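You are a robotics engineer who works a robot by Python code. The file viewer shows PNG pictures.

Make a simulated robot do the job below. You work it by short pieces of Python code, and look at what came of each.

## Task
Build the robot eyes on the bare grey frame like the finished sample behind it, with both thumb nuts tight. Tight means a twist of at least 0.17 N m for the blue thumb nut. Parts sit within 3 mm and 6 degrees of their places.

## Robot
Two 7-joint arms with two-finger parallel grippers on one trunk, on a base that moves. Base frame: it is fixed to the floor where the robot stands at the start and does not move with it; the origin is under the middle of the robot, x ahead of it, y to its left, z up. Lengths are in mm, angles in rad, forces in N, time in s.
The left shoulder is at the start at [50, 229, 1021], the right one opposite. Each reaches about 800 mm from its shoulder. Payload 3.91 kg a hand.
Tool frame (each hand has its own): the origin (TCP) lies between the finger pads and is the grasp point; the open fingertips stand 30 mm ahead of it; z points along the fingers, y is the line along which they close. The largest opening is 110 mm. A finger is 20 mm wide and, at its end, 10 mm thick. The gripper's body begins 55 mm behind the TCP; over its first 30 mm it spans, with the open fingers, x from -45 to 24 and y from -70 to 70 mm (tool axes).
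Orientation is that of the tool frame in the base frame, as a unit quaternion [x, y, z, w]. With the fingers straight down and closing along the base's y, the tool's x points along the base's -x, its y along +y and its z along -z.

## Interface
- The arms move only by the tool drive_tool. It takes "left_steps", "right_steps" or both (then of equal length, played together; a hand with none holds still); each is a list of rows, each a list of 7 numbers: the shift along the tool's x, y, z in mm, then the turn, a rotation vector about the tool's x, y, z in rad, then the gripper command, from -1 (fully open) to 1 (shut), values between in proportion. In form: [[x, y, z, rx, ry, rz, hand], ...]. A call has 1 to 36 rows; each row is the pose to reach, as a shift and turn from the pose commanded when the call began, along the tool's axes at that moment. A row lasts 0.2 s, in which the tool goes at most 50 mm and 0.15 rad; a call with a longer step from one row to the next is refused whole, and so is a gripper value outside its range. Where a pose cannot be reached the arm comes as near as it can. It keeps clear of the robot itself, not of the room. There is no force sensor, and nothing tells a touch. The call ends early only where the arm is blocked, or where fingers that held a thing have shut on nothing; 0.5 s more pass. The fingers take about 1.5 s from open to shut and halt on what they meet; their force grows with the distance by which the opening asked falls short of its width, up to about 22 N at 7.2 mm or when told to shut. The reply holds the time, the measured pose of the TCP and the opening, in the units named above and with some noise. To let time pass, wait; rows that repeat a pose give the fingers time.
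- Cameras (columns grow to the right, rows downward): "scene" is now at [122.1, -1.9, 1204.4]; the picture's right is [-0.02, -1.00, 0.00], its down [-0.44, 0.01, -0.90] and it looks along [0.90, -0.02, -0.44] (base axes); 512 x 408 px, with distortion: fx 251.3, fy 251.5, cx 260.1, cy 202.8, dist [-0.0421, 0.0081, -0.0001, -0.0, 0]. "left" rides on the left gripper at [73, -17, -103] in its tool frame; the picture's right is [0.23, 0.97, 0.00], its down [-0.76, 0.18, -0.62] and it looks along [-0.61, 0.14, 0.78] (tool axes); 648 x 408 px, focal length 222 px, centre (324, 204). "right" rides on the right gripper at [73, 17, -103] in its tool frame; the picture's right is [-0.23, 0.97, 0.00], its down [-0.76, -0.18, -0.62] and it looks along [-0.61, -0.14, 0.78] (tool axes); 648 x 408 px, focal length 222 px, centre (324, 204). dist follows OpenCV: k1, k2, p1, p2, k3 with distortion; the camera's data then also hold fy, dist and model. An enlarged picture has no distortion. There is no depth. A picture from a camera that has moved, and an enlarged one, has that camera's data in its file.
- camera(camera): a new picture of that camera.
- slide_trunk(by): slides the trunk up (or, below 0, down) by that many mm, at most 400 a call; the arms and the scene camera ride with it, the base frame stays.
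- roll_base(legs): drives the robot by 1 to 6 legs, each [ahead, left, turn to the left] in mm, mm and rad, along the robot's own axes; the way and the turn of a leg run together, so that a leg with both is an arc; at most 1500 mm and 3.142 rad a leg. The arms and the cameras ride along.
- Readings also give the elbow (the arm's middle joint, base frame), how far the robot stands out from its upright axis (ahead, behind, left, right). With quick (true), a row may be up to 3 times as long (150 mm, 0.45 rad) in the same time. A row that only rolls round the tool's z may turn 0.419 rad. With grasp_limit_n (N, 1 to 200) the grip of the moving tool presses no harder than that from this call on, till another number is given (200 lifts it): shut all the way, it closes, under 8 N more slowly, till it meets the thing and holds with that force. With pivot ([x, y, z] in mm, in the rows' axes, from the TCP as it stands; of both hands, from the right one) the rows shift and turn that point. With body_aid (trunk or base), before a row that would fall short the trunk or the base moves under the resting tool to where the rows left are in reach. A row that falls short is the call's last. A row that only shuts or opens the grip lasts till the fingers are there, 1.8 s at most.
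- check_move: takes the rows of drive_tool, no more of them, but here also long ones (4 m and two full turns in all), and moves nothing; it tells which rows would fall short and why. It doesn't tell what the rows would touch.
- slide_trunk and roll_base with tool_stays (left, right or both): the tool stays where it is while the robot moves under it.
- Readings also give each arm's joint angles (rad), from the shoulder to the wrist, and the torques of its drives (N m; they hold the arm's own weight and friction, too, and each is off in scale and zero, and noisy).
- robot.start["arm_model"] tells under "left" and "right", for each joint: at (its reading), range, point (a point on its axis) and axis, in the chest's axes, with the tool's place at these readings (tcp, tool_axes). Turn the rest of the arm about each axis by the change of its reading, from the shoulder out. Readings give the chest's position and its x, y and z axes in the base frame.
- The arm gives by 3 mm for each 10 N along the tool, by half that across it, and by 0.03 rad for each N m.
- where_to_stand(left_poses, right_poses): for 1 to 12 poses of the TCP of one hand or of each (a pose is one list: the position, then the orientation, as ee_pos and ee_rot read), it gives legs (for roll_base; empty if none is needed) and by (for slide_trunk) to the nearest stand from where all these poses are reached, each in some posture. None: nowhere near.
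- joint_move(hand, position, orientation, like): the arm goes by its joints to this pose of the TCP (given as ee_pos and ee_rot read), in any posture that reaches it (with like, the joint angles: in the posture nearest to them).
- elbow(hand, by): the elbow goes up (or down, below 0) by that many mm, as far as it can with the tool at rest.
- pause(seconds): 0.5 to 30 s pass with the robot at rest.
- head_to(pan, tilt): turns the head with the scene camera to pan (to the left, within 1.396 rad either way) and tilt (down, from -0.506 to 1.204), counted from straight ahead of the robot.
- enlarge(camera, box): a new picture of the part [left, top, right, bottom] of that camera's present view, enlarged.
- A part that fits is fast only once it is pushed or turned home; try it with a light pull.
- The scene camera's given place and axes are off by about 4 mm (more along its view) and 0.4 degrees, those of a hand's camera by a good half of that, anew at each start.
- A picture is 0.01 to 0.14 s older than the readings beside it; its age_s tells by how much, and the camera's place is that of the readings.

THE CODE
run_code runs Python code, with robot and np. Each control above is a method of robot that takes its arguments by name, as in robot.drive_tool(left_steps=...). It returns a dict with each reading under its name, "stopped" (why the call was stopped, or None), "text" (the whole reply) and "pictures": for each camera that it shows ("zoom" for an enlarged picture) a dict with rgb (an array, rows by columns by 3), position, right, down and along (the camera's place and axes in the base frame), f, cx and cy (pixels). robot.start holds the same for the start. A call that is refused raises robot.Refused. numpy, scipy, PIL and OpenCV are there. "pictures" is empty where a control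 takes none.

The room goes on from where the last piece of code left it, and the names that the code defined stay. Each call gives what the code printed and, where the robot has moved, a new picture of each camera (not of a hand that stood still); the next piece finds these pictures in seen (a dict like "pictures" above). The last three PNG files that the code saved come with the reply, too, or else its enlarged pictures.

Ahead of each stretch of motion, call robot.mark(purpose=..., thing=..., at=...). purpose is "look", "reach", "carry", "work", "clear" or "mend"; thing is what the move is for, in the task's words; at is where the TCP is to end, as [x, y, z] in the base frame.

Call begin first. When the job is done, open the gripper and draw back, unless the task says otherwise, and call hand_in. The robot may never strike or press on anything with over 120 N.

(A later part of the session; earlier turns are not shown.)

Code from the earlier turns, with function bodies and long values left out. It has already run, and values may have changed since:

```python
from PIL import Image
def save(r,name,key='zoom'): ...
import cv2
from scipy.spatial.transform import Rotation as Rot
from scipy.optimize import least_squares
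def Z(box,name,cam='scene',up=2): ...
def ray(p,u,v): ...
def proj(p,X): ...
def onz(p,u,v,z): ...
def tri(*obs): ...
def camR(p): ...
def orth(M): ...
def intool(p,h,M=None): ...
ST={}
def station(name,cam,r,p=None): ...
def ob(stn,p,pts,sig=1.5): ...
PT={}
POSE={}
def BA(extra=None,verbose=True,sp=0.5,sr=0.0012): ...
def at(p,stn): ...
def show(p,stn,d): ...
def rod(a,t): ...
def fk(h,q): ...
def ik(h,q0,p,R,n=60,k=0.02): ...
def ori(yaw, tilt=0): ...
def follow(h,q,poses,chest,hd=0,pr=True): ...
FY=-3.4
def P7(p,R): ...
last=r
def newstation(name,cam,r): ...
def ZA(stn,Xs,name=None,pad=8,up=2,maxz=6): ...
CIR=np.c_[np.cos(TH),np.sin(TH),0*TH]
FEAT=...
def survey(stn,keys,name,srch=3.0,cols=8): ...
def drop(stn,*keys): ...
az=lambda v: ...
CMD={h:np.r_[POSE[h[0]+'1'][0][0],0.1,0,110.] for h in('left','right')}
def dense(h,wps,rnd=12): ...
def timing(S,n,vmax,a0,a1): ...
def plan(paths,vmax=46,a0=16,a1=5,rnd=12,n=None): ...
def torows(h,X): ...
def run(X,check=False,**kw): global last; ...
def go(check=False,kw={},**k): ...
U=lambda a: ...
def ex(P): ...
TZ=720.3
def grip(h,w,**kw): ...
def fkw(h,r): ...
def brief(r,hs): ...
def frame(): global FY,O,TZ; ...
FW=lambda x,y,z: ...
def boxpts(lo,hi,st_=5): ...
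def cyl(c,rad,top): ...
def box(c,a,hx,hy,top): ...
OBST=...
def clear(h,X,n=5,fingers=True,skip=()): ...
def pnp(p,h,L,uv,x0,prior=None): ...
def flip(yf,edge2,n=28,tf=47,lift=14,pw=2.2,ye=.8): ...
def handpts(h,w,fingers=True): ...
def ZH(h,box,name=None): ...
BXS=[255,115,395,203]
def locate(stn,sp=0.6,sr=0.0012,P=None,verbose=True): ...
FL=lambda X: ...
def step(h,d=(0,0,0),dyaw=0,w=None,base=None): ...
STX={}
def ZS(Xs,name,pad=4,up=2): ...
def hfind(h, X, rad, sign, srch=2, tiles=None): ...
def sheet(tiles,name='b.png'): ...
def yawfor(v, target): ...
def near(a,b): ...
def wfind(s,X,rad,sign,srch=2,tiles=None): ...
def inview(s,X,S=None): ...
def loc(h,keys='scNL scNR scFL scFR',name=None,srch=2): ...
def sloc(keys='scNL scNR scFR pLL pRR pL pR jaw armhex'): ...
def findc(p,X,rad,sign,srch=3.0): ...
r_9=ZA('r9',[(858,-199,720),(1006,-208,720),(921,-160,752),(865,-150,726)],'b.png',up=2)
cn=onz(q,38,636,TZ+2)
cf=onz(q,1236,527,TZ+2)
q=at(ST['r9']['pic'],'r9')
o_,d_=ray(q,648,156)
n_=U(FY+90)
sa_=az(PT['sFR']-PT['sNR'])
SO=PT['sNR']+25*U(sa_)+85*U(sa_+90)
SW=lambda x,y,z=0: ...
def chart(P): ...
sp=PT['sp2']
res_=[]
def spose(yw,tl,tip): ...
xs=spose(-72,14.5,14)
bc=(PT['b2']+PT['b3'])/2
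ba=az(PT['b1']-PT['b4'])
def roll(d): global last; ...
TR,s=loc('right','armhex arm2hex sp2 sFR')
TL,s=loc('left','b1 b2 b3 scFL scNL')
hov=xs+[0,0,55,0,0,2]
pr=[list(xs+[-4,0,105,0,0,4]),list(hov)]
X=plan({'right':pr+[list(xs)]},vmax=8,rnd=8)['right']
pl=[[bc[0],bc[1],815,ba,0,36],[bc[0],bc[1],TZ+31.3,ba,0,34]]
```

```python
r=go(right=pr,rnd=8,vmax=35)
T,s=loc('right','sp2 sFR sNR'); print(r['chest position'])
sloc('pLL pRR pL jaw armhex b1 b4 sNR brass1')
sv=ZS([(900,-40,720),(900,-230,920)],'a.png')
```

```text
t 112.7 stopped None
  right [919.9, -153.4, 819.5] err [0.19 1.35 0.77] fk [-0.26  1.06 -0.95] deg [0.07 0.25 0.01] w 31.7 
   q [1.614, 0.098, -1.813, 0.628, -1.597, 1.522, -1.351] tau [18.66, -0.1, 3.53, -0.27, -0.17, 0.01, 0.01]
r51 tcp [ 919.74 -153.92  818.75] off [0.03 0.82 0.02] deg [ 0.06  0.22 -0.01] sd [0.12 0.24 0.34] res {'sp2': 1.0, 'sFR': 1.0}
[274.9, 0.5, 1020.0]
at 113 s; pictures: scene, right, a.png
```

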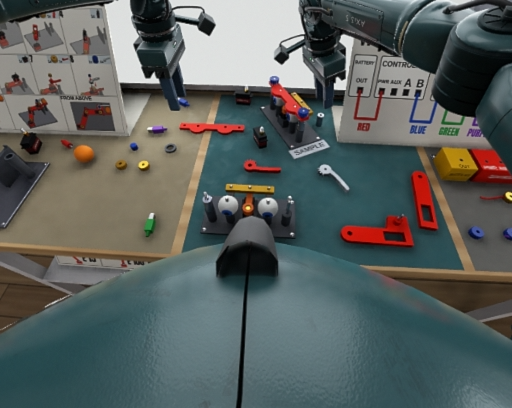

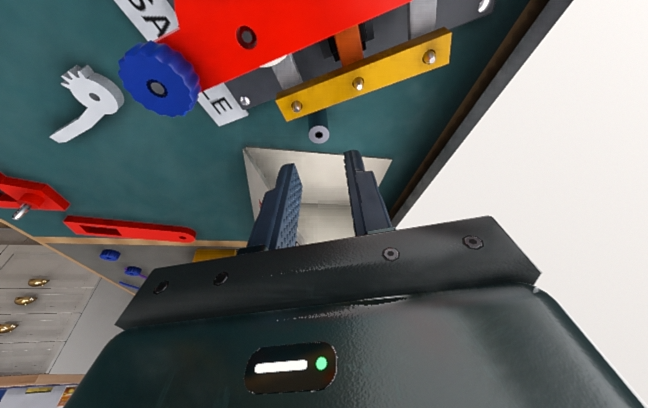

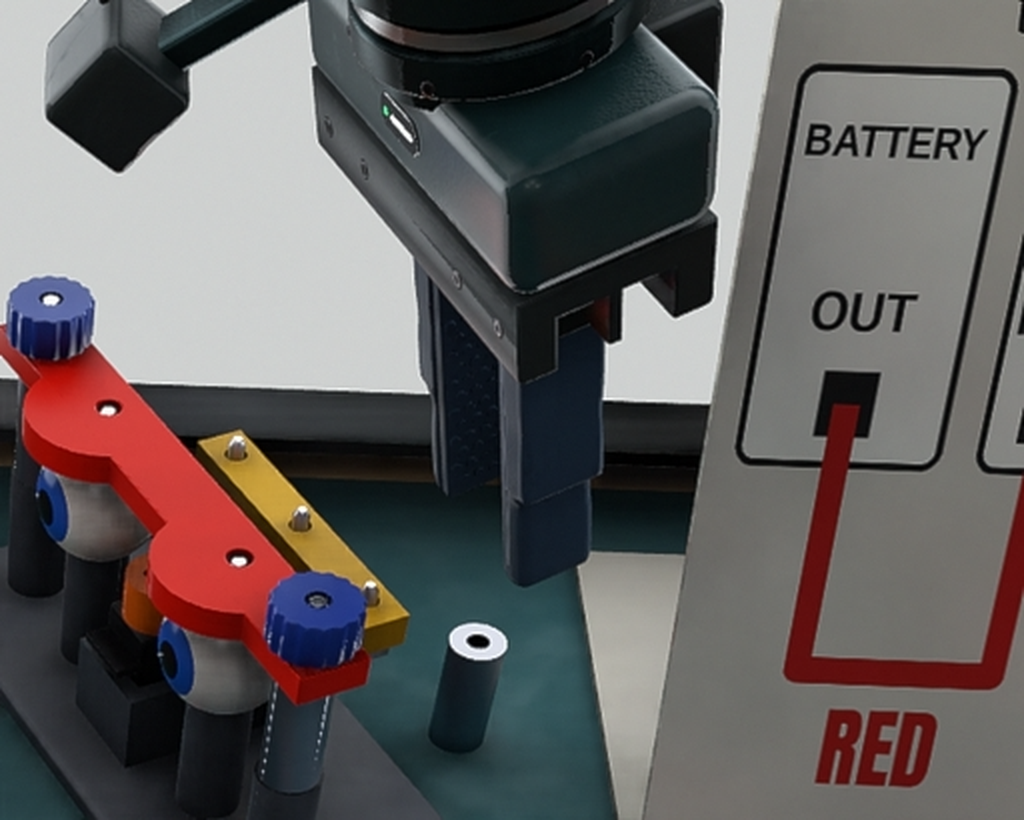

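```python
r=go(right=[list(xs+[0,-.7,0,0,0,0])],vmax=18,a0=8,a1=3)
T,s=loc('right','sp2 sFR'); v=T[1].T@(PT['sp2']-T[0]); print(v)
if abs(v[1])<2.5 and not r['stopped']:
    r=grip('right',0)
    T2,s2=loc('right','sFR'); POSE[s2]=POSE[s]
    tl=[]; top=wfind(s2,PT['sp2'],3.3,-1,2.5,tl); print(top-PT['sp2'])
    h_sp=ZH('right',BXS,'a.png')
```

```text
t 114.1 stopped None
  right [920.4, -154.9, 762.2] err [ 0.69  0.55 -1.53] fk [-0.58  0.69 -0.56] deg [0.07 0.25 0.01] w 28.5 
   q [1.52, 0.075, -1.833, 0.576, -1.621, 1.436, -1.354] tau [17.97, -0.74, 3.21, -0.47, -0.21, 0.03, -0.02]
not seen: ['sFR']
r52 tcp [ 919.63 -155.98  763.26] off [-0.07 -0.54 -0.47] deg [0.06 0.26 0.01] sd [0.13 0.69 0.62] res {'sp2': 0.3}
[-1.33  0.49 11.36]
t 115.1 stopped None
  right [920.4, -154.9, 762.2] err [ 0.69  0.55 -1.53] fk [-0.4   0.28 -0.47] deg [0.07 0.25 0.01] w 14.5 
   q [1.52, 0.075, -1.833, 0.576, -1.623, 1.436, -1.354] tau [18.31, -0.6, 3.29, -0.41, -0.13, 0.07, -0.07]
not seen: ['sFR']
r53 tcp [ 920.4 -154.9  762.2] off [ 0.69  0.55 -1.53] deg [0.07 0.25 0.01] sd [0.6 0.6 0.6] res {}
[-0.15 -0.41  0.  ]
at 115 s; pictures: scene, right, a.png
```

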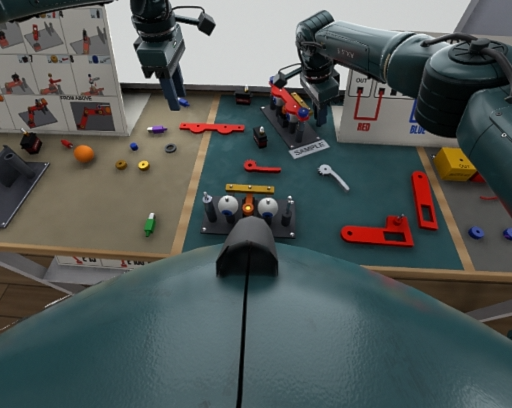

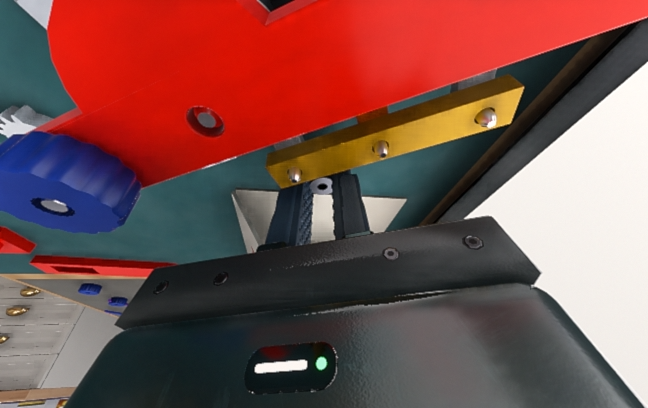

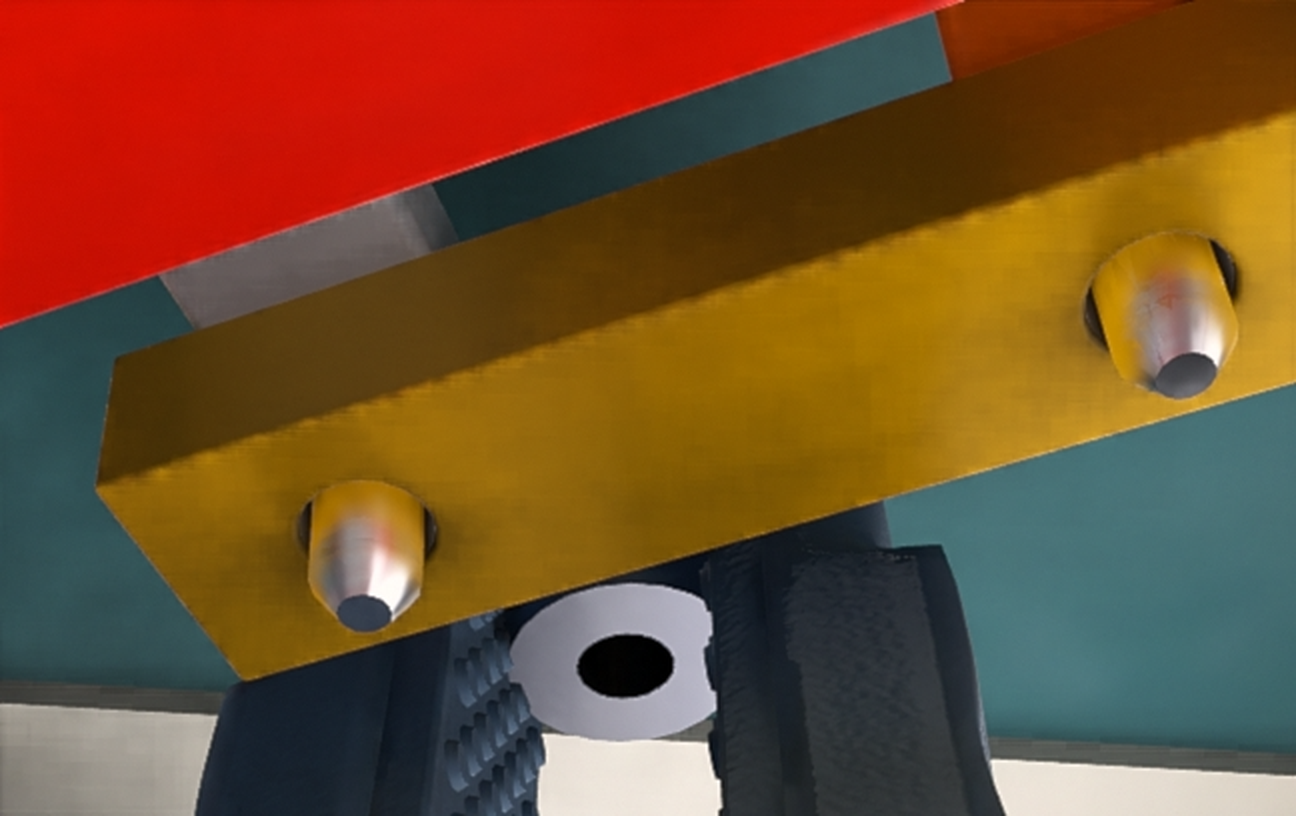

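```python
for k,v,f in(('k1',SW(42,36,62),(1.25,0)),('k2',SW(42,0,62),(1.25,0)),('k3',SW(42,-36,62),(1.25,0)),('kR',SW(0,-36,81),(1.73,0)),('kRR',SW(0,-72,93),(2.0,0))): PT[k]=v; FEAT[k]=f
T,s=loc('right','k1 k2 k3 kR kRR',srch=1.2)
top=wfind(s,PT['sp2'],3.3,-1,2.5); print(top-PT['sp2'])
itop=T[1].T@(top-T[0]); iax=T[1].T@[0,0,-1.]; iax[1]=0; inh=itop+32.1*iax; print(itop,inh)
yw=FY-90; R=ori(yw,14.5); t=FW(0,-72,97)-R@inh; c=CMD['right']
path=[[c[0],c[1],880,c[3],14.5,0],[t[0]+30,t[1]-10,884,yw,14.5,0],[t[0],t[1],882,yw,14.5,0],[*t,yw,14.5,0]]
X=plan({'right':path},vmax=8,rnd=7)['right']; X[:,5]=16; clear('right',X)
robot.mark(purpose='carry',thing='grey spacer',at=[float(t[0]),float(t[1]),float(t[2]-55)])
r=go(right=path,rnd=7,vmax=38,a0=8,a1=3)
K='pL pR jaw sNR sFR scFR scNR'
T,s=loc('right',K,srch=1.5,name='c.png')
print('bottom',FL(T[0]+T[1]@inh),'top',FL(T[0]+T[1]@itop),FL(wfind(s,T[0]+T[1]@itop,3.3,-1,2.5)))
h_=ZH('right',BXS); im=h_['im'].copy()
for uv in proj(at(h_,s),T[0]+T[1]@inh+8*CIR): cv2.circle(im,(int(uv[0]),int(uv[1])),2,(0,255,0),-1)
Image.fromarray(im[:,300:1000]).save('a.png')
```

```text
not seen: ['kR']
r54 tcp [ 919.62 -154.86  763.71] off [-0.09  0.59 -0.02] deg [ 0.08  0.21 -0.05] sd [0.04 0.05 0.07] res {'k1': 0.7, 'k2': 0.1, 'k3': 0.4, 'kRR': 0.3}
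[-0.1   0.21  0.  ]
[-2.04  0.13 12.  ] [ 5.93  0.13 43.1 ]
clearance [('chart', 12.6), ('s_link', 12.6), ('pRR', 17.2), ('table', 19.7), ('s_plate', 21.4)]
t 118.8 stopped None
  right [620.6, -48.5, 860.2] err [-0.46  0.05 -0.41] fk [-1.16  0.71 -0.98] deg [-0.37  0.12 -0.08] w 14.5 
   q [1.815, 0.286, -1.733, 1.944, -1.349, 1.658, 0.117] tau [12.35, -0.11, 5.87, 0.04, 0.05, 0.23, 0.0]
r55 tcp [620.58 -48.49 861.15] off [-0.49  0.06  0.54] deg [-0.33  0.16 -0.18] sd [0.11 0.14 0.23] res {'pR': 0.5, 'sNR': 1.5, 'sFR': 1.7, 'scFR': 0.4, 'scNR': 0.7}
bottom [ -0.61 -72.23  97.57] top [ -0.53 -71.96 129.67] [ -0.52 -71.86 129.67]
at 119 s; pictures: scene, right, c.png, a.png
```

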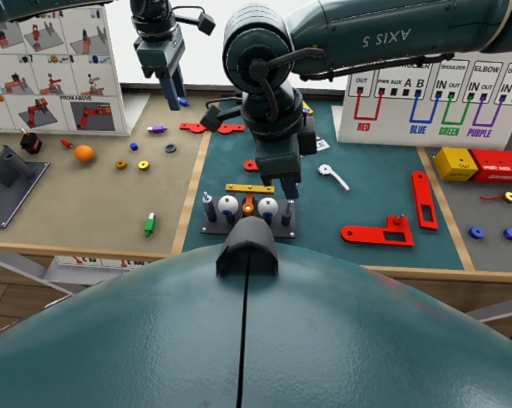

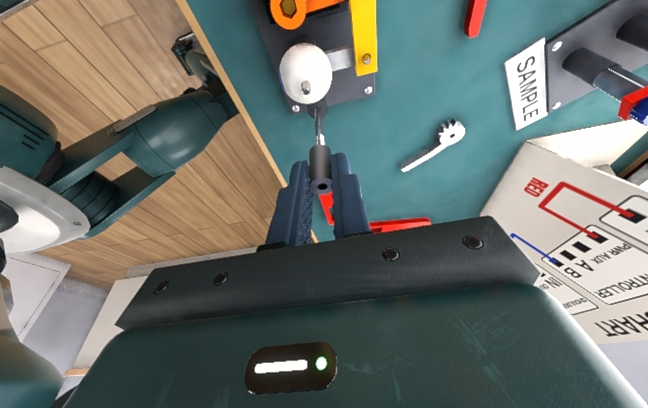

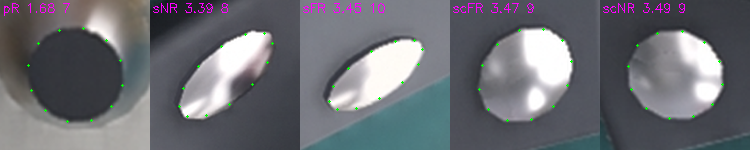

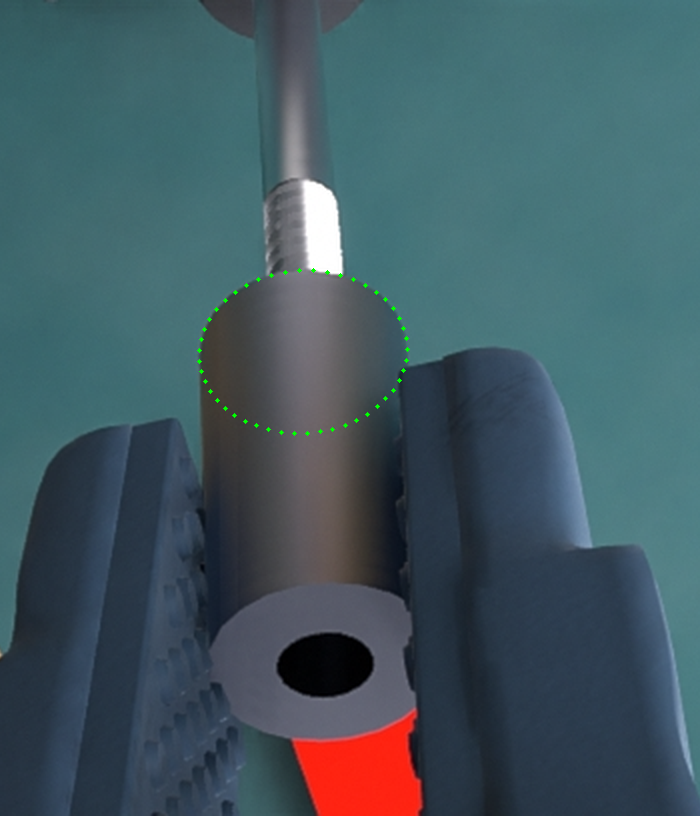

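```python
K='pR scFR scNR sNR'
rows=[step('right',(.55,.05,-d)) for d in(1.5,3.5,6,10)]
for x in rows: x[4]=14.15
r=run({'right':rows})
T,s=loc('right',K,srch=1.5); b=FL(T[0]+T[1]@inh); dv=wfind(s,T[0]+T[1]@itop,3.3,-1,2.5)-(T[0]+T[1]@itop); print('bottom',b,dv)
if b[2]<89.3 and np.linalg.norm(dv)<.6:
    d0=b[2]-41.8
    r=run({'right':[step('right',(0,0,-d0*f)) for f in(.1,.25,.43,.61,.77,.89,.96,1)]})
    T,s=loc('right',K,srch=1.5); print('bottom',FL(T[0]+T[1]@inh))
h_=ZH('right',BXS); Image.fromarray(h_['rgb']).save('a.png')
```

```text
t 120.1 stopped None
  right [622.3, -48.0, 851.4] err [0.69 0.54 0.79] fk [-0.36  0.4   0.24] deg [-0.07  0.29 -0.1 ] w 14.5 
   q [1.798, 0.29, -1.745, 1.946, -1.372, 1.641, 0.113] tau [12.12, 0.42, 5.76, -0.34, 0.03, 0.26, -0.08]
r56 tcp [621.42 -47.89 851.7 ] off [-0.19  0.65  1.09] deg [-0.15  0.26 -0.16] sd [0.11 0.14 0.2 ] res {'pR': 0.8, 'scFR': 1.0, 'scNR': 0.2, 'sNR': 0.3}
bottom [  0.12 -71.18  88.07] [0.02 0.09 0.  ]
t 121.9 stopped None
  right [620.0, -49.7, 805.7] err [-1.61 -1.16  1.36] fk [-0.93  0.53  0.71] deg [-0.07  0.29 -0.1 ] w 14.4 
   q [1.717, 0.276, -1.815, 1.944, -1.473, 1.576, 0.134] tau [12.47, -0.53, 5.53, 0.4, 0.06, 0.13, -0.01]
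not seen: ['scNR']
r57 tcp [621.   -48.58 805.79] off [-0.61 -0.04  1.45] deg [-0.15  0.21 -0.13] sd [0.08 0.2  0.26] res {'pR': 0.9, 'scFR': 0.8, 'sNR': 0.3}
bottom [ -0.22 -71.89  42.16]
at 122 s; pictures: scene, right, a.png
```

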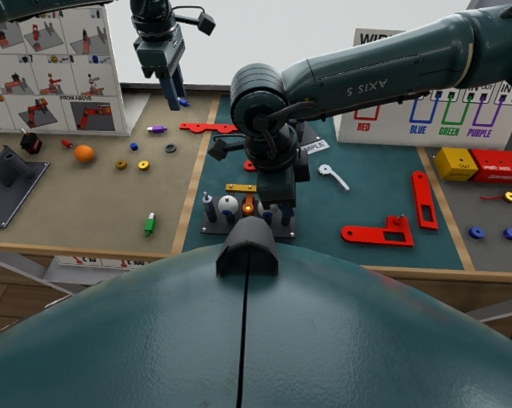

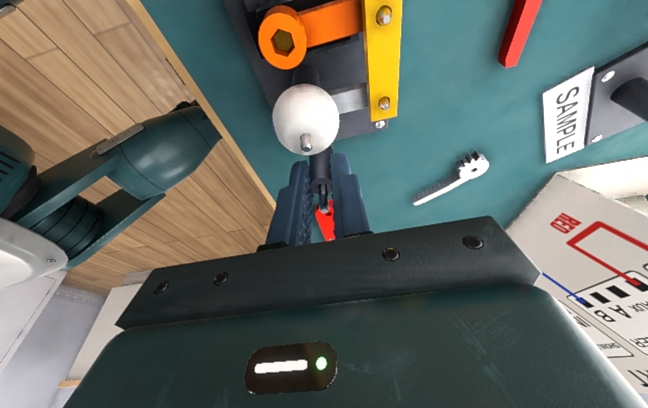

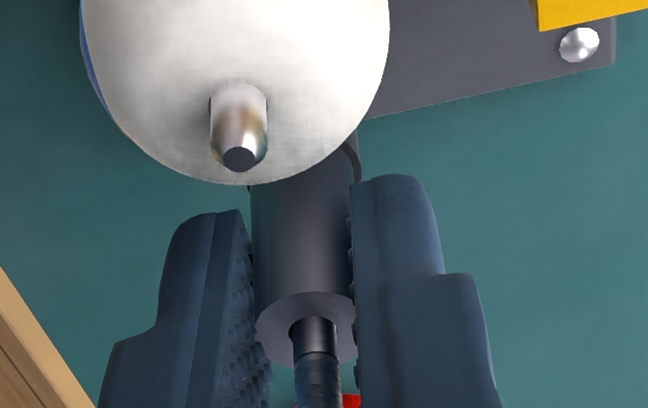

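```python
robot.mark(purpose='clear',thing='grey spacer',at=[621,-49,862])
r=run({'right':[step('right',(0,0,.6),w=26),step('right',(0,0,1),w=26)]})
c=CMD['right'].copy(); n1=PT['nut1']; print(n1)
pr=[[c[0],c[1],864,c[3],c[4],26],[n1[0]+2,n1[1]+30,835,-12,0,42],[n1[0],n1[1],785,-8,0,42]]
pl=[[bc[0],bc[1],815,ba,0,36],[bc[0],bc[1]-.3,TZ+31.4,ba,0,33]]
OBST['spR']=cyl(FW(0,-72,0),8,TZ+74)
X=plan({'right':pr,'left':pl},vmax=8,rnd=8); clear('right',X['right']); clear('left',X['left'])
robot.mark(purpose='reach',thing='red brow',at=[float(bc[0]),float(bc[1]),752])
r=go(right=pr,left=pl,rnd=8,a1=3)
T,s=loc('left','b1 b2 b3 b4'); v=[T[1].T@(PT[k]-T[0]) for k in('b4','b3','b2','b1')]; print(v)
h_=ZH('left',[200,10,480,250]); Image.fromarray(h_['rgb']).save('a.png')
```

```text
t 122.7 stopped None
  right [620.0, -49.6, 805.7] err [-1.61 -1.06  0.36] fk [-0.85  0.53 -0.42] deg [-0.07  0.29 -0.1 ] w 26.5 
   q [1.717, 0.276, -1.815, 1.944, -1.473, 1.576, 0.136] tau [12.99, 0.36, 6.09, 0.08, 0.12, 0.26, 0.0]
[ 596.47 -428.78  731.47]
clearance [('spR', 4.6), ('pRR', 9.6), ('eyeR', 10.5), ('pRRpost', 19.0), ('pR', 23.0)]
clearance [('table', 1.4), ('servoB', 79.5), ('s_brow', 79.8), ('s_nutL', 80.6), ('rjaw', 116.6)]
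t 126.6 stopped None
  left [905.7, 121.1, 751.0] err [-0.29 -0.6  -0.8 ] fk [-0.79  0.28 -0.34] deg [-0.07  0.25  0.03] w 32.0 
   q [1.531, 0.087, -1.906, 0.581, -1.304, 1.354, -1.166] tau [17.61, 0.0, 3.0, -1.73, 0.02, -0.01, 0.15]
  right [596.0, -428.2, 786.1] err [-0.47  0.58  1.1 ] fk [-1.14  0.54  0.18] deg [ 0.02  0.34 -0.26] w 42.7 
   q [1.641, 1.655, -1.792, 2.096, -1.651, 1.447, -2.55] tau [4.61, -0.74, 5.8, 1.18, 0.01, -0.03, -0.03]
not seen: ['b1']
l58 tcp [905.52 122.21 751.84] off [-0.48  0.51  0.04] deg [-0.09  0.25 -0.04] sd [0.07 0.06 0.16] res {'b2': 0.5, 'b3': 0.8, 'b4': 0.8}
[array([72.11, -0.6 , 23.69]), array([36.08, -0.65, 23.62]), array([-35.82,  -0.53,  23.5 ]), array([-71.89,  -0.51,  23.44])]
at 127 s; pictures: scene, right, left, a.png
```

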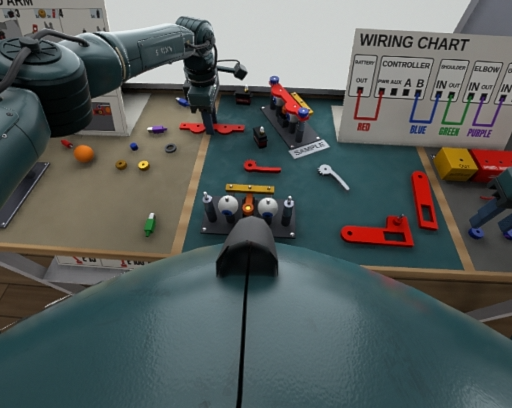

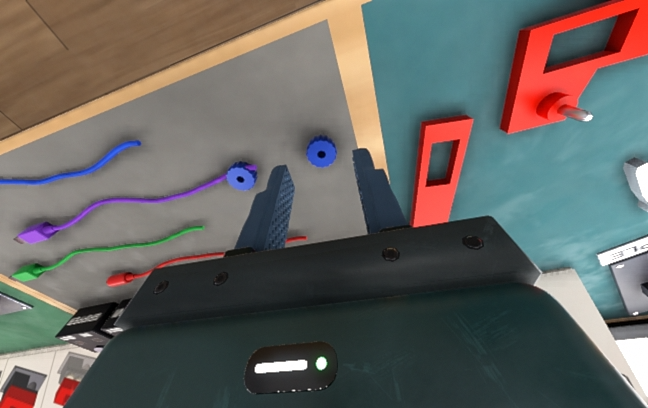

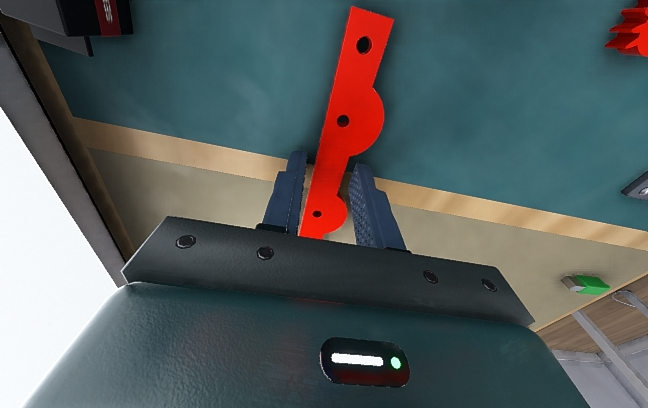

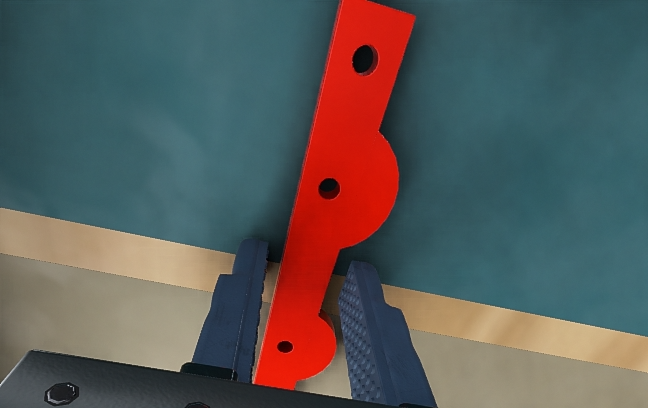

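```python
r=grip('left',0)
tl=[]; Hb=np.array([hfind('left',[x[0],0,x[2]],3.5,-1,2,tl) for x in v[:3]]); print(Hb,np.linalg.norm(Hb[0]-Hb[2]))
dirb=(Hb[2]-Hb[0]); dirb/=np.linalg.norm(dirb); cb=(Hb[1]+Hb[2])/2; inh=cb+[0,0,8]
yw=near(yawfor(dirb,FY+90),87); t=FW(0,0,97)-ori(yw)@inh; c=CMD['left']; print(yw,t)
if r['left_grip_width']>17:
    path=[[c[0],c[1],835,c[3],0,0],[t[0]+40,t[1]+15,868,yw,0,0],[t[0],t[1],866,yw,0,0],[*t,yw,0,0]]
    robot.mark(purpose='carry',thing='red brow',at=[float(t[0]),float(t[1]),float(t[2]-23)])
    r=go(left=path,rnd=7,vmax=38,a0=8,a1=3)
    K='scNR scFR jaw sNR pRR'
    T,s=loc('left',K,srch=1.5)
    H2=np.array([hfind('left',x,3.5,-1,2,tl) for x in Hb]); print(H2-Hb)
    print([FL(T[0]+T[1]@(inh+dirb*d)) for d in(-72,0,72)])
sheet(tl)
```

```text
t 127.4 stopped None
  left [905.6, 121.0, 751.0] err [-0.39 -0.7  -0.8 ] fk [-0.76  0.28 -0.28] deg [-0.07  0.25  0.03] w 19.0 
   q [1.531, 0.087, -1.906, 0.581, -1.304, 1.354, -1.166] tau [18.3, 0.51, 2.9, -1.82, 0.03, -0.03, 0.21]
[[ 71.77  -0.2   23.69]
 [ 35.83  -0.14  23.62]
 [-36.17  -0.05  23.5 ]] 107.93822451744013
86.39149704051988 [625.2   18.1  848.96]
t 130.9 stopped None
  left [625.7, 17.8, 848.7] err [ 0.5  -0.3  -0.26] fk [-1.13 -0.1  -0.94] deg [-0.07  0.25 -0.12] w 19.0 
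   q [1.932, 0.312, -1.869, 1.984, -1.316, 1.272, -0.056] tau [12.14, 1.23, 5.4, -1.41, -0.1, -0.09, 0.19]
not seen: ['scNR', 'pRR']
l59 tcp [625.71  18.27 848.86] off [ 0.51  0.18 -0.1 ] deg [-0.06  0.24 -0.1 ] sd [0.34 0.28 0.52] res {'jaw': 0.1}
[[-0.06 -0.29  0.  ]
 [ 0.1  -0.33  0.  ]
 [ 0.03 -0.04  0.  ]]
[array([  0.24, -71.83,  96.88]), array([ 0.37,  0.17, 96.9 ]), array([ 0.5 , 72.17, 96.93])]
at 131 s; pictures: scene, left, b.png
```

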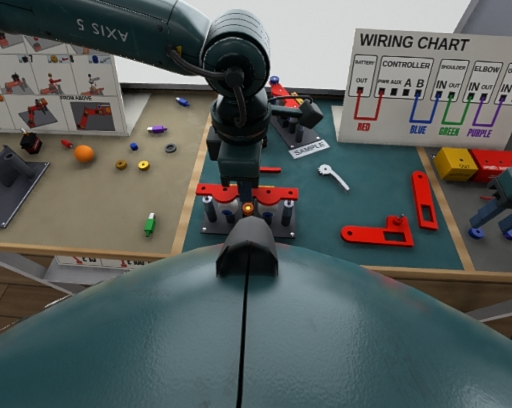

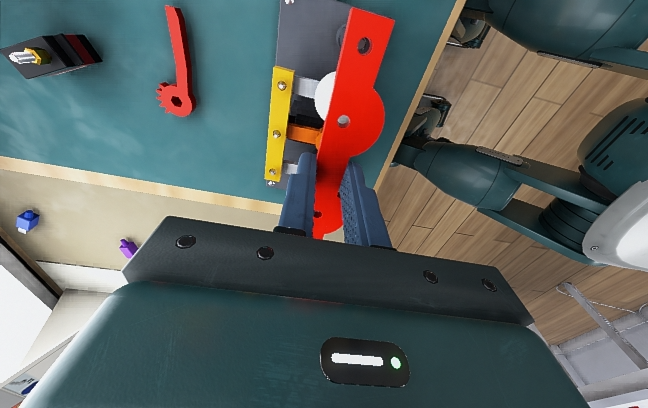

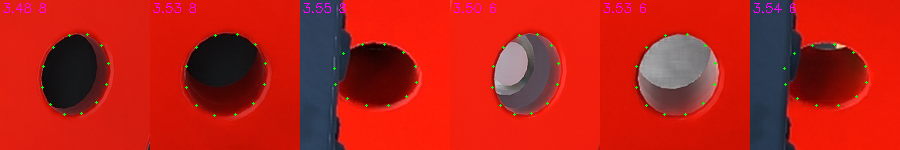

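```python
for k,y,x in(('mR',-36.1,42.1),('mM',0.2,42.55),('mL',35.8,42.1)): PT[k]=FW(x,y,62); FEAT[k]=(1.24,0)
K='scFL scFR jaw mR mM mL'
T,s=loc('left',K,srch=1.5,name='c.png')
print([FL(T[0]+T[1]@(inh+dirb*d)) for d in(-72,0,72)])
ST[s]=STX[s]; p=ZA(s,PT['pRR']); del ST[s]; im=p['im'].copy()
for X,rad,col in((PT['pRR'],2,(0,255,0)),(T[0]+T[1]@Hb[0],3.5,(0,255,255)),(T[0]+T[1]@(Hb[0]+[0,0,8]),3.5,(255,255,0))):
    for uv in proj(p,X+rad*CIR[::2]): cv2.circle(im,(int(uv[0]),int(uv[1])),1,col,-1)
for yy in(-10,10):
    for uv in proj(p,[T[0]+T[1]@(Hb[0]+dirb*d+[0,yy,0]) for d in range(-10,20,2)]): cv2.circle(im,(int(uv[0]),int(uv[1])),1,(0,255,255),-1)
Image.fromarray(im[150:700,330:1000]).save('a.png')
```

```text
not seen: ['mL']
l60 tcp [625.52  18.59 849.06] off [0.32 0.49 0.1 ] deg [-0.16  0.23 -0.14] sd [0.1  0.13 0.28] res {'scFL': 1.5, 'jaw': 1.0, 'mR': 1.3, 'mM': 0.6}
[array([ -0.02, -71.59,  97.2 ]), array([ 0.16,  0.41, 97.1 ]), array([ 0.34, 72.41, 97.  ])]
at 131 s; pictures: c.png, a.png
```

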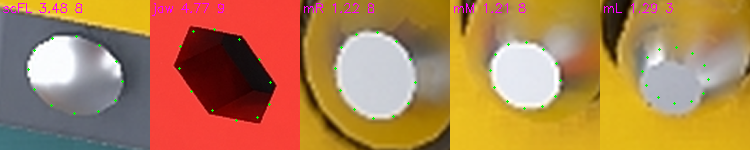

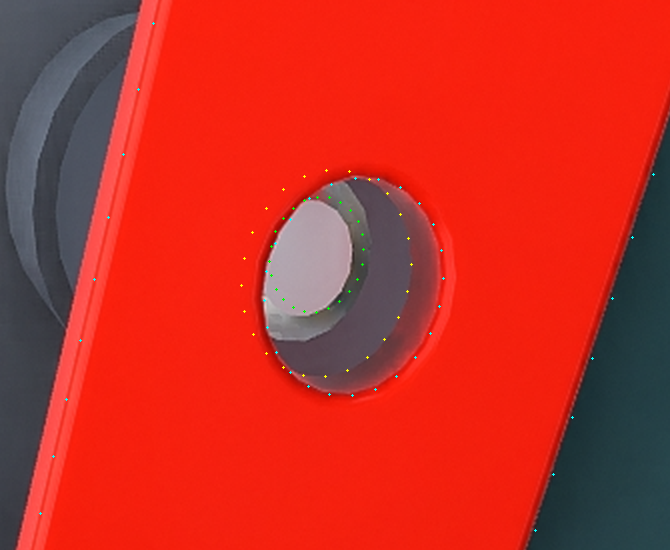

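```python
K='scFL jaw mR mM pRR pR'
r=run({'left':[step('left',(.05,-.35,-d),.2) for d in(1.5,3.5,6,9.5)]})
T,s=loc('left',K,srch=1.5); P3=[FL(T[0]+T[1]@(inh+dirb*d)) for d in(-72,0,72)]; dv=np.array([hfind('left',x,3.5,-1,2) for x in Hb[1:]])-H2[1:]; print(P3,dv)
if P3[1][2]<89 and np.abs(dv).max()<.6:
    d0=P3[1][2]-73.6
    r=run({'left':[step('left',(0,0,-d0*f)) for f in(.18,.4,.6,.78,.92,1)]})
    T,s=loc('left',K,srch=1.5); print([FL(T[0]+T[1]@(inh+dirb*d)) for d in(-72,0,72)])
sloc('pLL pRR jaw armhex sNR brass1 scNR scNL')
sv=ZS([FW(0,90,40),FW(0,-90,100)],'b.png')
```

```text
t 132.1 stopped None
  left [625.4, 17.5, 840.7] err [ 0.17 -0.24  1.24] fk [-0.52 -0.07  0.07] deg [-0.08  0.08  0.01] w 19.0 
   q [1.918, 0.307, -1.883, 1.984, -1.337, 1.258, -0.042] tau [11.65, 0.91, 5.14, -1.5, -0.08, -0.1, 0.24]
not seen: ['pR']
l61 tcp [625.09  17.83 840.49] off [-0.14  0.08  1.04] deg [-0.17  0.17  0.04] sd [0.1  0.07 0.23] res {'scFL': 1.8, 'jaw': 0.8, 'mR': 2.7, 'mM': 2.2, 'pRR': 1.7}
[array([  0.12, -72.38,  88.64]), array([-0.18, -0.38, 88.54]), array([-0.48, 71.62, 88.43])] [[-0.02  0.02  0.  ]
 [ 0.02 -0.    0.  ]]
t 133.4 stopped None
  left [624.3, 17.2, 828.8] err [-0.93 -0.54  4.28] fk [-0.85 -0.27  3.71] deg [ 0.32 -0.01  0.17] w 19.0 
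   q [1.899, 0.295, -1.902, 1.981, -1.363, 1.246, -0.03] tau [9.06, 1.2, 3.09, -0.94, -0.18, -0.4, 0.21]
not seen: ['scFL']
l62 tcp [625.05  17.45 829.17] off [-0.18 -0.29  4.65] deg [0.29 0.03 0.1 ] sd [0.07 0.06 0.2 ] res {'jaw': 1.3, 'mR': 2.8, 'mM': 2.3, 'pRR': 1.5, 'pR': 1.1}
[array([  0.24, -72.49,  76.72]), array([-0.14, -0.49, 77.21]), array([-0.52, 71.51, 77.7 ])]
scene not seen ['jaw']
at 133 s; pictures: scene, left, b.png
```

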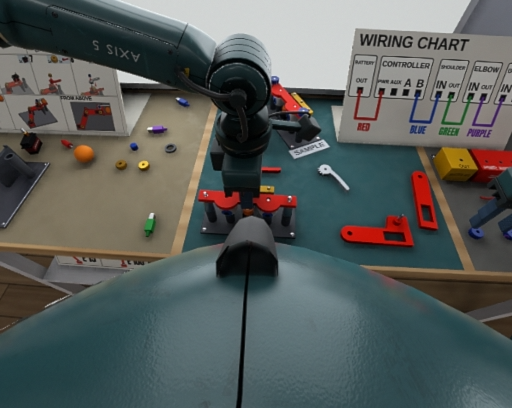

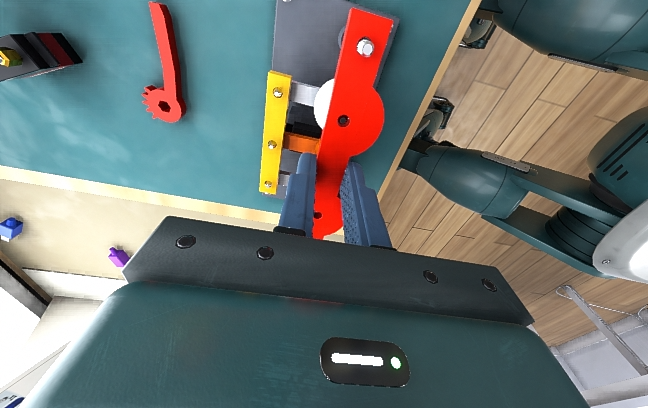

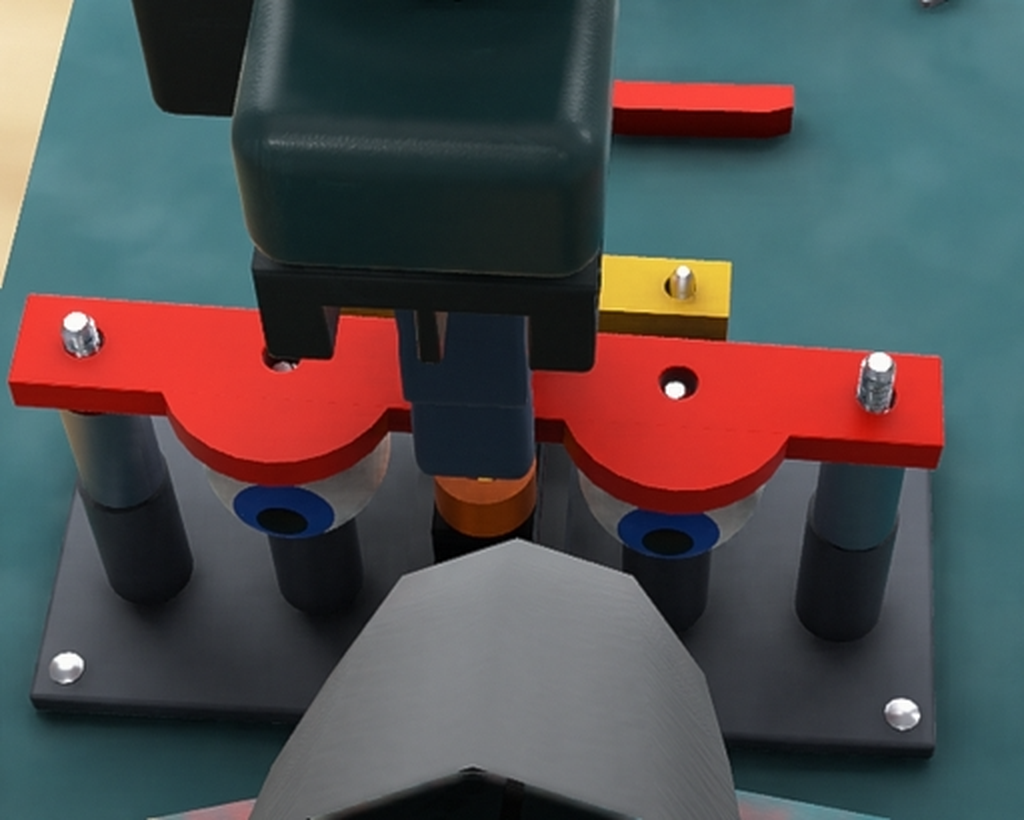

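```python
hb=ZH('left',[200,0,480,250],'a.png'); qh=at(hb,s)
Lc=np.array([(-10,84,8),(10,84,8),(10,-84,8),(-10,-84,8),(-10,84,0),(-10,-84,0)],float); uv=np.array([(10,378),(29,294),(940,355),(944,444),(17,405),(937,468)])
def browfit(items):
    def tr(x,L): return np.array([FW(*v) for v in x[:3]+L@Rot.from_rotvec(x[3:]).as_matrix().T])
    so=least_squares(lambda x: np.r_[np.concatenate([(proj(q,tr(x,L))-u).ravel()/1.5 for q,L,u in items]),x[:2]/.5],[0,0,77,0,0,0],x_scale=[1,1,1,.01,.01,.01])
    print(so.x[:3],np.degrees(so.x[3:]),np.round(so.fun,1)); return so.x
x=browfit([(sv,Lc,uv)])
sv2=ZS([FW(0,85,70),FW(0,25,95)],'b.png')
```

```text
[ 0.41 -0.3  76.17] [2.35 2.74 0.45] [-0.8  0.6  1.  -0.7  0.2  0.3  0.1 -0.7 -0.9  0.4  0.   0.5  0.8 -0.6]
at 133 s; pictures: a.png, b.png
```

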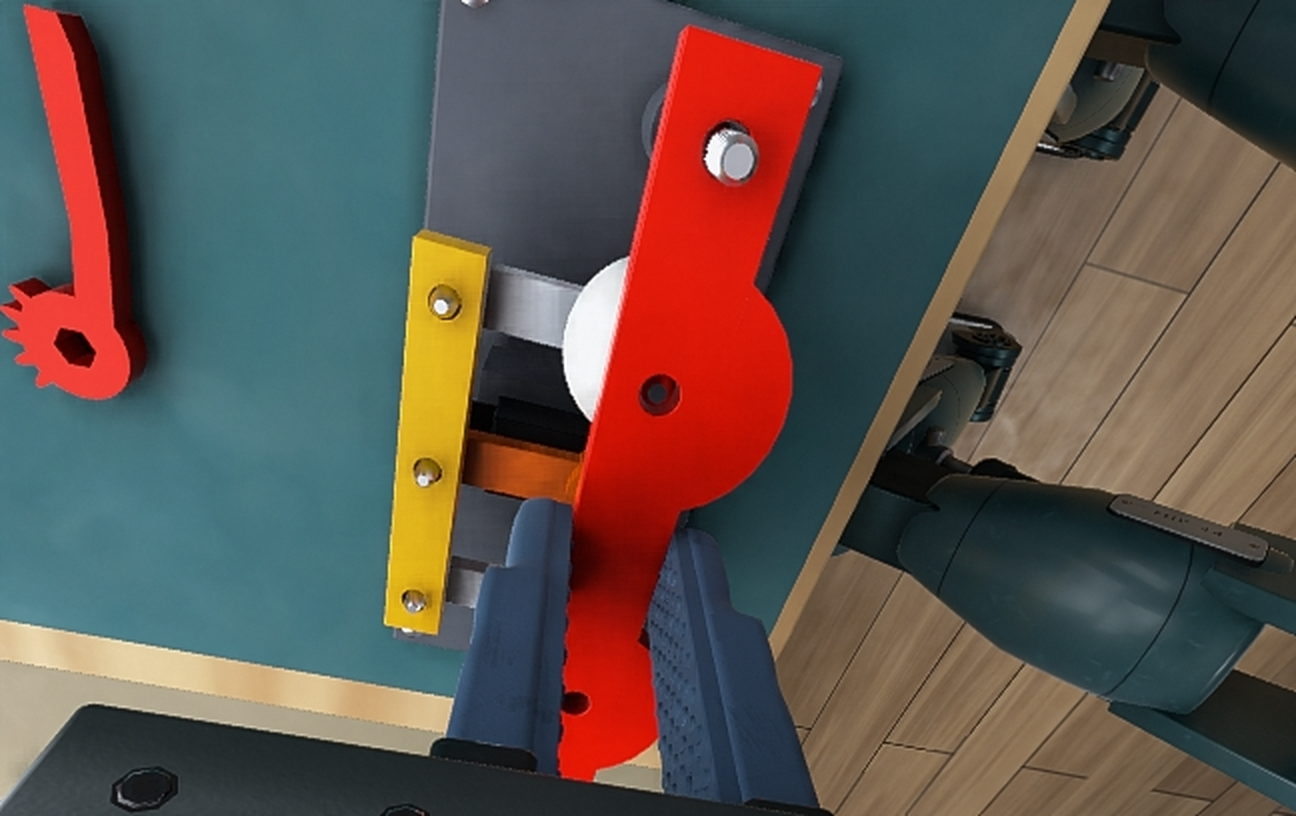

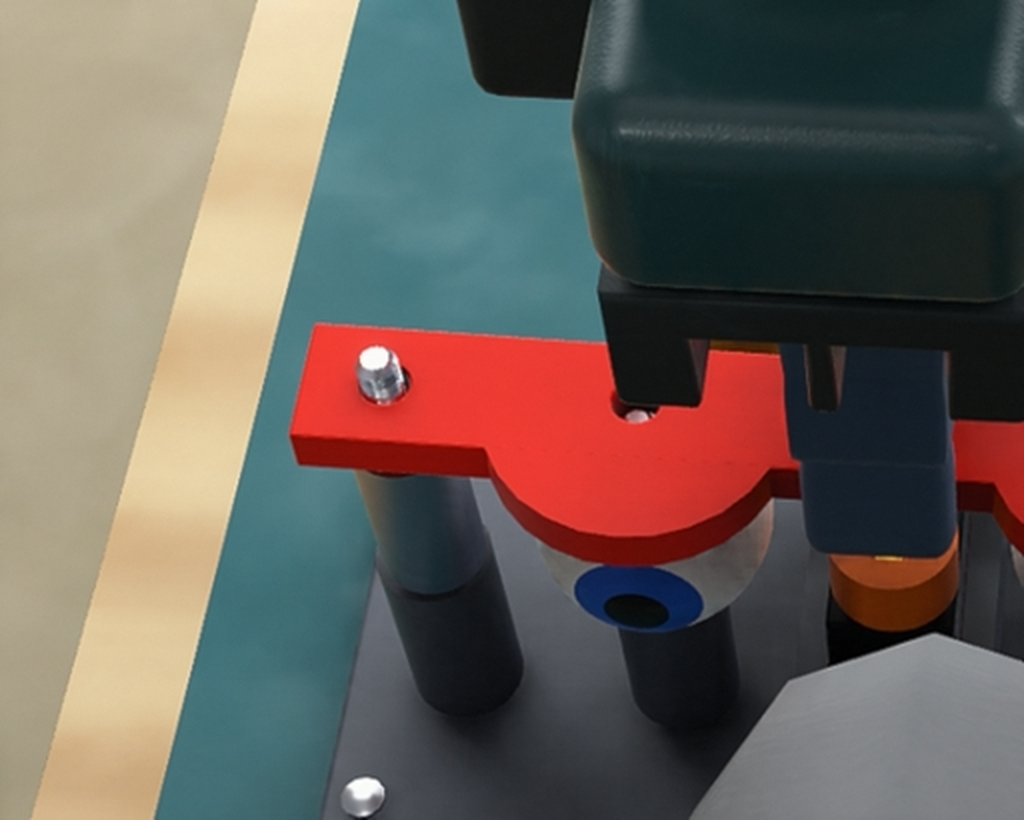

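```python
robot.mark(purpose='mend',thing='red brow',at=[625.3,18.3,826])
r=run({'left':[step('left',(0,.1,3)),step('left',(.1,.45,5),-.2),step('left',(.15,.55,5.2),-.28)]})
K='scFL jaw pRR pR'
T,s=loc('left',K,srch=1.5); print([FL(T[0]+T[1]@(inh+dirb*d)) for d in(-72,0,72)])
sv=ZS([FW(0,90,40),FW(0,-90,100)],'b.png')
```

```text
t 134.5 stopped None
  left [624.8, 18.0, 830.1] err [-0.61 -0.28  0.38] fk [-0.67 -0.04 -0.57] deg [-0.32  0.17  0.04] w 19.0 
   q [1.897, 0.305, -1.897, 1.984, -1.361, 1.244, -0.044] tau [12.19, 1.57, 5.16, -1.59, -0.1, -0.08, 0.25]
not seen: ['scFL']
l63 tcp [625.71  17.81 830.24] off [ 0.3  -0.47  0.52] deg [-0.34  0.05 -0.03] sd [0.09 0.07 0.28] res {'jaw': 0.6, 'pRR': 1.3, 'pR': 1.5}
[array([  0.37, -72.44,  78.59]), array([ 0.51, -0.44, 78.28]), array([ 0.65, 71.56, 77.98])]
at 134 s; pictures: scene, b.png
```

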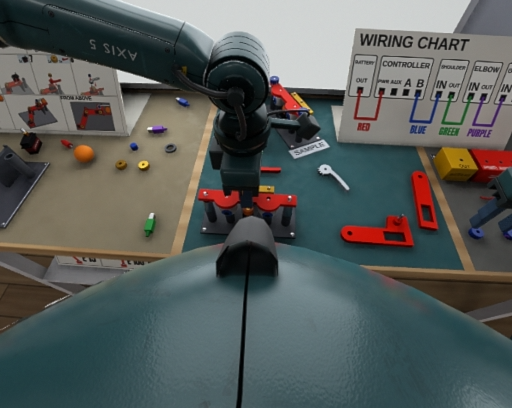

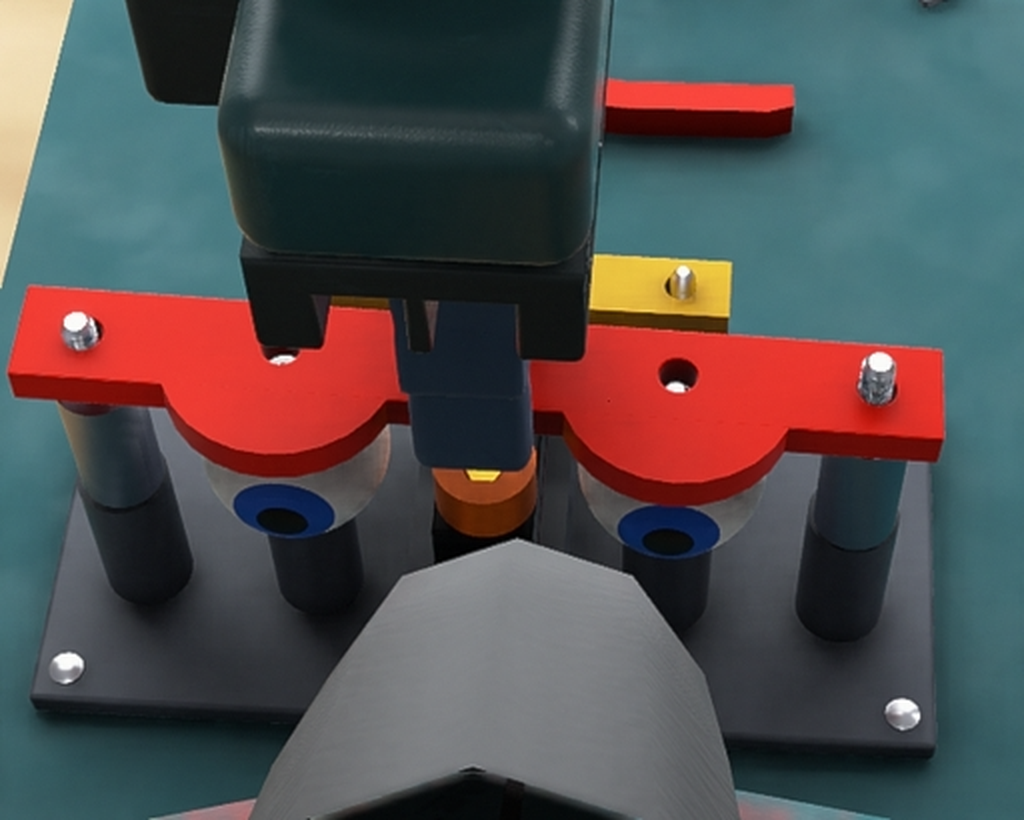

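```python
hb2=ZH('left',[200,0,480,250]); print('same in hand',cv2.phaseCorrelate(np.float32(hb['im'][300:520,700:830,0]),np.float32(hb2['im'][300:520,700:830,0])))
qh=at(hb2,s)
uv=np.array([(9,370),(28,286),(942,349),(944,438),(16,397),(938,461)])
x=browfit([(sv,Lc,uv),(qh,np.array([(10,-84,8),(-10,-84,8),(0,-36,8),(0,36,8.)]),np.array([(684,25),(823,68),(660,394),(575,703)]))])
ims=[]
for y in(72,-72):
    p=ZS([FW(0,y,86)],None,up=6); c=proj(p,FW(0,y,86)).astype(int); im=p['im'].copy(); zt=x[2]+8+y*x[3]
    for uv_ in proj(p,FW(0,y,zt)+3.5*CIR[::2]): cv2.circle(im,(int(uv_[0]),int(uv_[1])),1,(0,255,0),-1)
    for uv_ in proj(p,FW(0,y,93)+2*CIR[::2]): cv2.circle(im,(int(uv_[0]),int(uv_[1])),1,(0,0,255),-1)
    ims.append(im[c[1]-160:c[1]+160,c[0]-160:c[0]+160])
Image.fromarray(np.hstack(ims)).save('a.png')
```

```text
same in hand ((0.550545763228854, 0.4545676146552893), 0.9781957455858772)
[ 0.49 -0.15 78.29] [ 1.69  2.37 -0.15] [-1.7  0.9  0.9 -0.6  0.  -0.   0.4 -0.5 -1.4  0.7 -0.   1.4  0.4 -0.7  0.2 -0.9 -1.2  0.9 -1.1  0.1  1.  -0.3]
at 134 s; pictures: a.png
```

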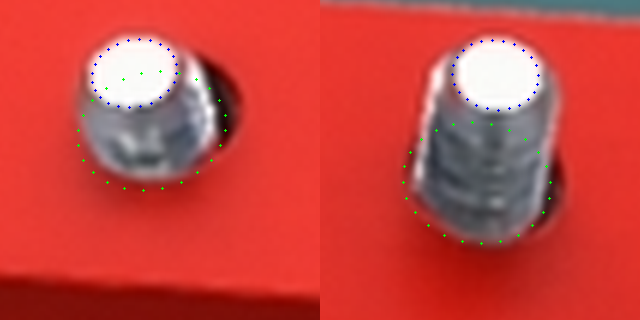

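```python
r=run({'left':[step('left',(-.25,.55,0),.12)]*2})
T,s=loc('left',K,srch=1.5); print([FL(T[0]+T[1]@(inh+dirb*d)) for d in(-72,0,72)])
def endview(zs,name='a.png',rad=3.5,w=160):
    ims=[]
    for y,zt in zip((72,-72),zs):
        p=ZS([FW(0,y,86)],None,up=6); c=proj(p,FW(0,y,86)).astype(int); im=p['im'].copy()
        for uv_ in proj(p,FW(0,y,zt)+rad*CIR[::2]): cv2.circle(im,(int(uv_[0]),int(uv_[1])),1,(0,255,0),-1)
        for uv_ in proj(p,FW(0,y,93)+2*CIR[::2]): cv2.circle(im,(int(uv_[0]),int(uv_[1])),1,(0,0,255),-1)
        ims.append(im[c[1]-w:c[1]+w,c[0]-w:c[0]+w])
    Image.fromarray(np.hstack(ims)).save(name)
endview((88.7,84.2))
```

```text
t 135.0 stopped None
  left [626.0, 18.8, 830.2] err [ 0.8  -0.05  0.48] fk [-0.31 -0.38 -0.56] deg [-0.32  0.01 -0.08] w 19.0 
   q [1.897, 0.307, -1.897, 1.986, -1.363, 1.243, -0.044] tau [12.57, 2.06, 5.18, -1.14, -0.09, 0.12, 0.19]
not seen: ['scFL', 'pR']
l64 tcp [625.63  18.51 830.1 ] off [ 0.43 -0.34  0.38] deg [-0.37  0.01 -0.18] sd [0.09 0.06 0.27] res {'jaw': 0.5, 'pRR': 0.3}
[array([  0.23, -71.76,  78.48]), array([ 0.41,  0.24, 78.14]), array([ 0.58, 72.24, 77.81])]
at 135 s; pictures: scene, a.png
```

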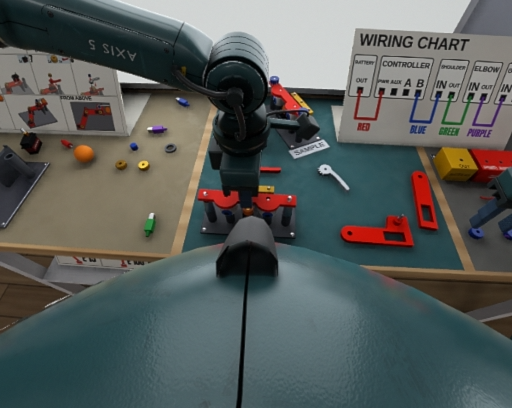

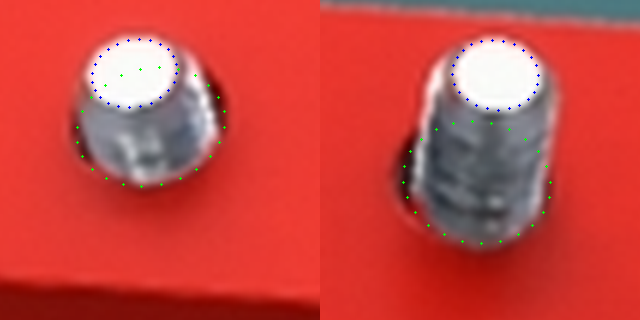

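```python
rows=[]
for dz,tl_ in((0,0),(.8,-.6),(1.8,-1.2),(3,-1.7),(4.3,-1.7)):
    x=step('left',(-.4,-.1-27.5*np.radians(tl_),-dz),.12); x[4]=tl_; rows.append(x)
print(FL(CMD['left'][:3]+ori(*CMD['left'][3:5])@[0,0,27.5]),FL(rows[-1][:3]+ori(*rows[-1][3:5])@[0,0,27.5]))
r=run({'left':rows})
T,s=loc('left',K,srch=1.5); print(FL(T[0]+T[1]@inh))
endview((82.1,82.1))
sv=ZS([FW(0,90,40),FW(0,-90,100)],'b.png',up=1)
```

```text
[-0.15  0.58 81.82] [-0.54  0.48 77.53]
t 136.2 stopped None
  left [625.4, 19.1, 826.0] err [ 0.56 -0.49  0.58] fk [-0.42 -0.28 -0.1 ] deg [ 0.15 -0.14 -0.36] w 19.0 
   q [1.887, 0.323, -1.901, 2.0, -1.382, 1.22, -0.042] tau [11.85, 1.41, 5.34, -1.13, -0.04, -0.12, 0.21]
not seen: ['pR']
l65 tcp [625.11  19.2  826.55] off [ 0.27 -0.39  1.12] deg [ 0.14 -0.18 -0.34] sd [0.09 0.06 0.23] res {'scFL': 0.5, 'jaw': 0.6, 'pRR': 0.2}
[-0.07  0.24 74.6 ]
at 136 s; pictures: scene, left, a.png, b.png
```

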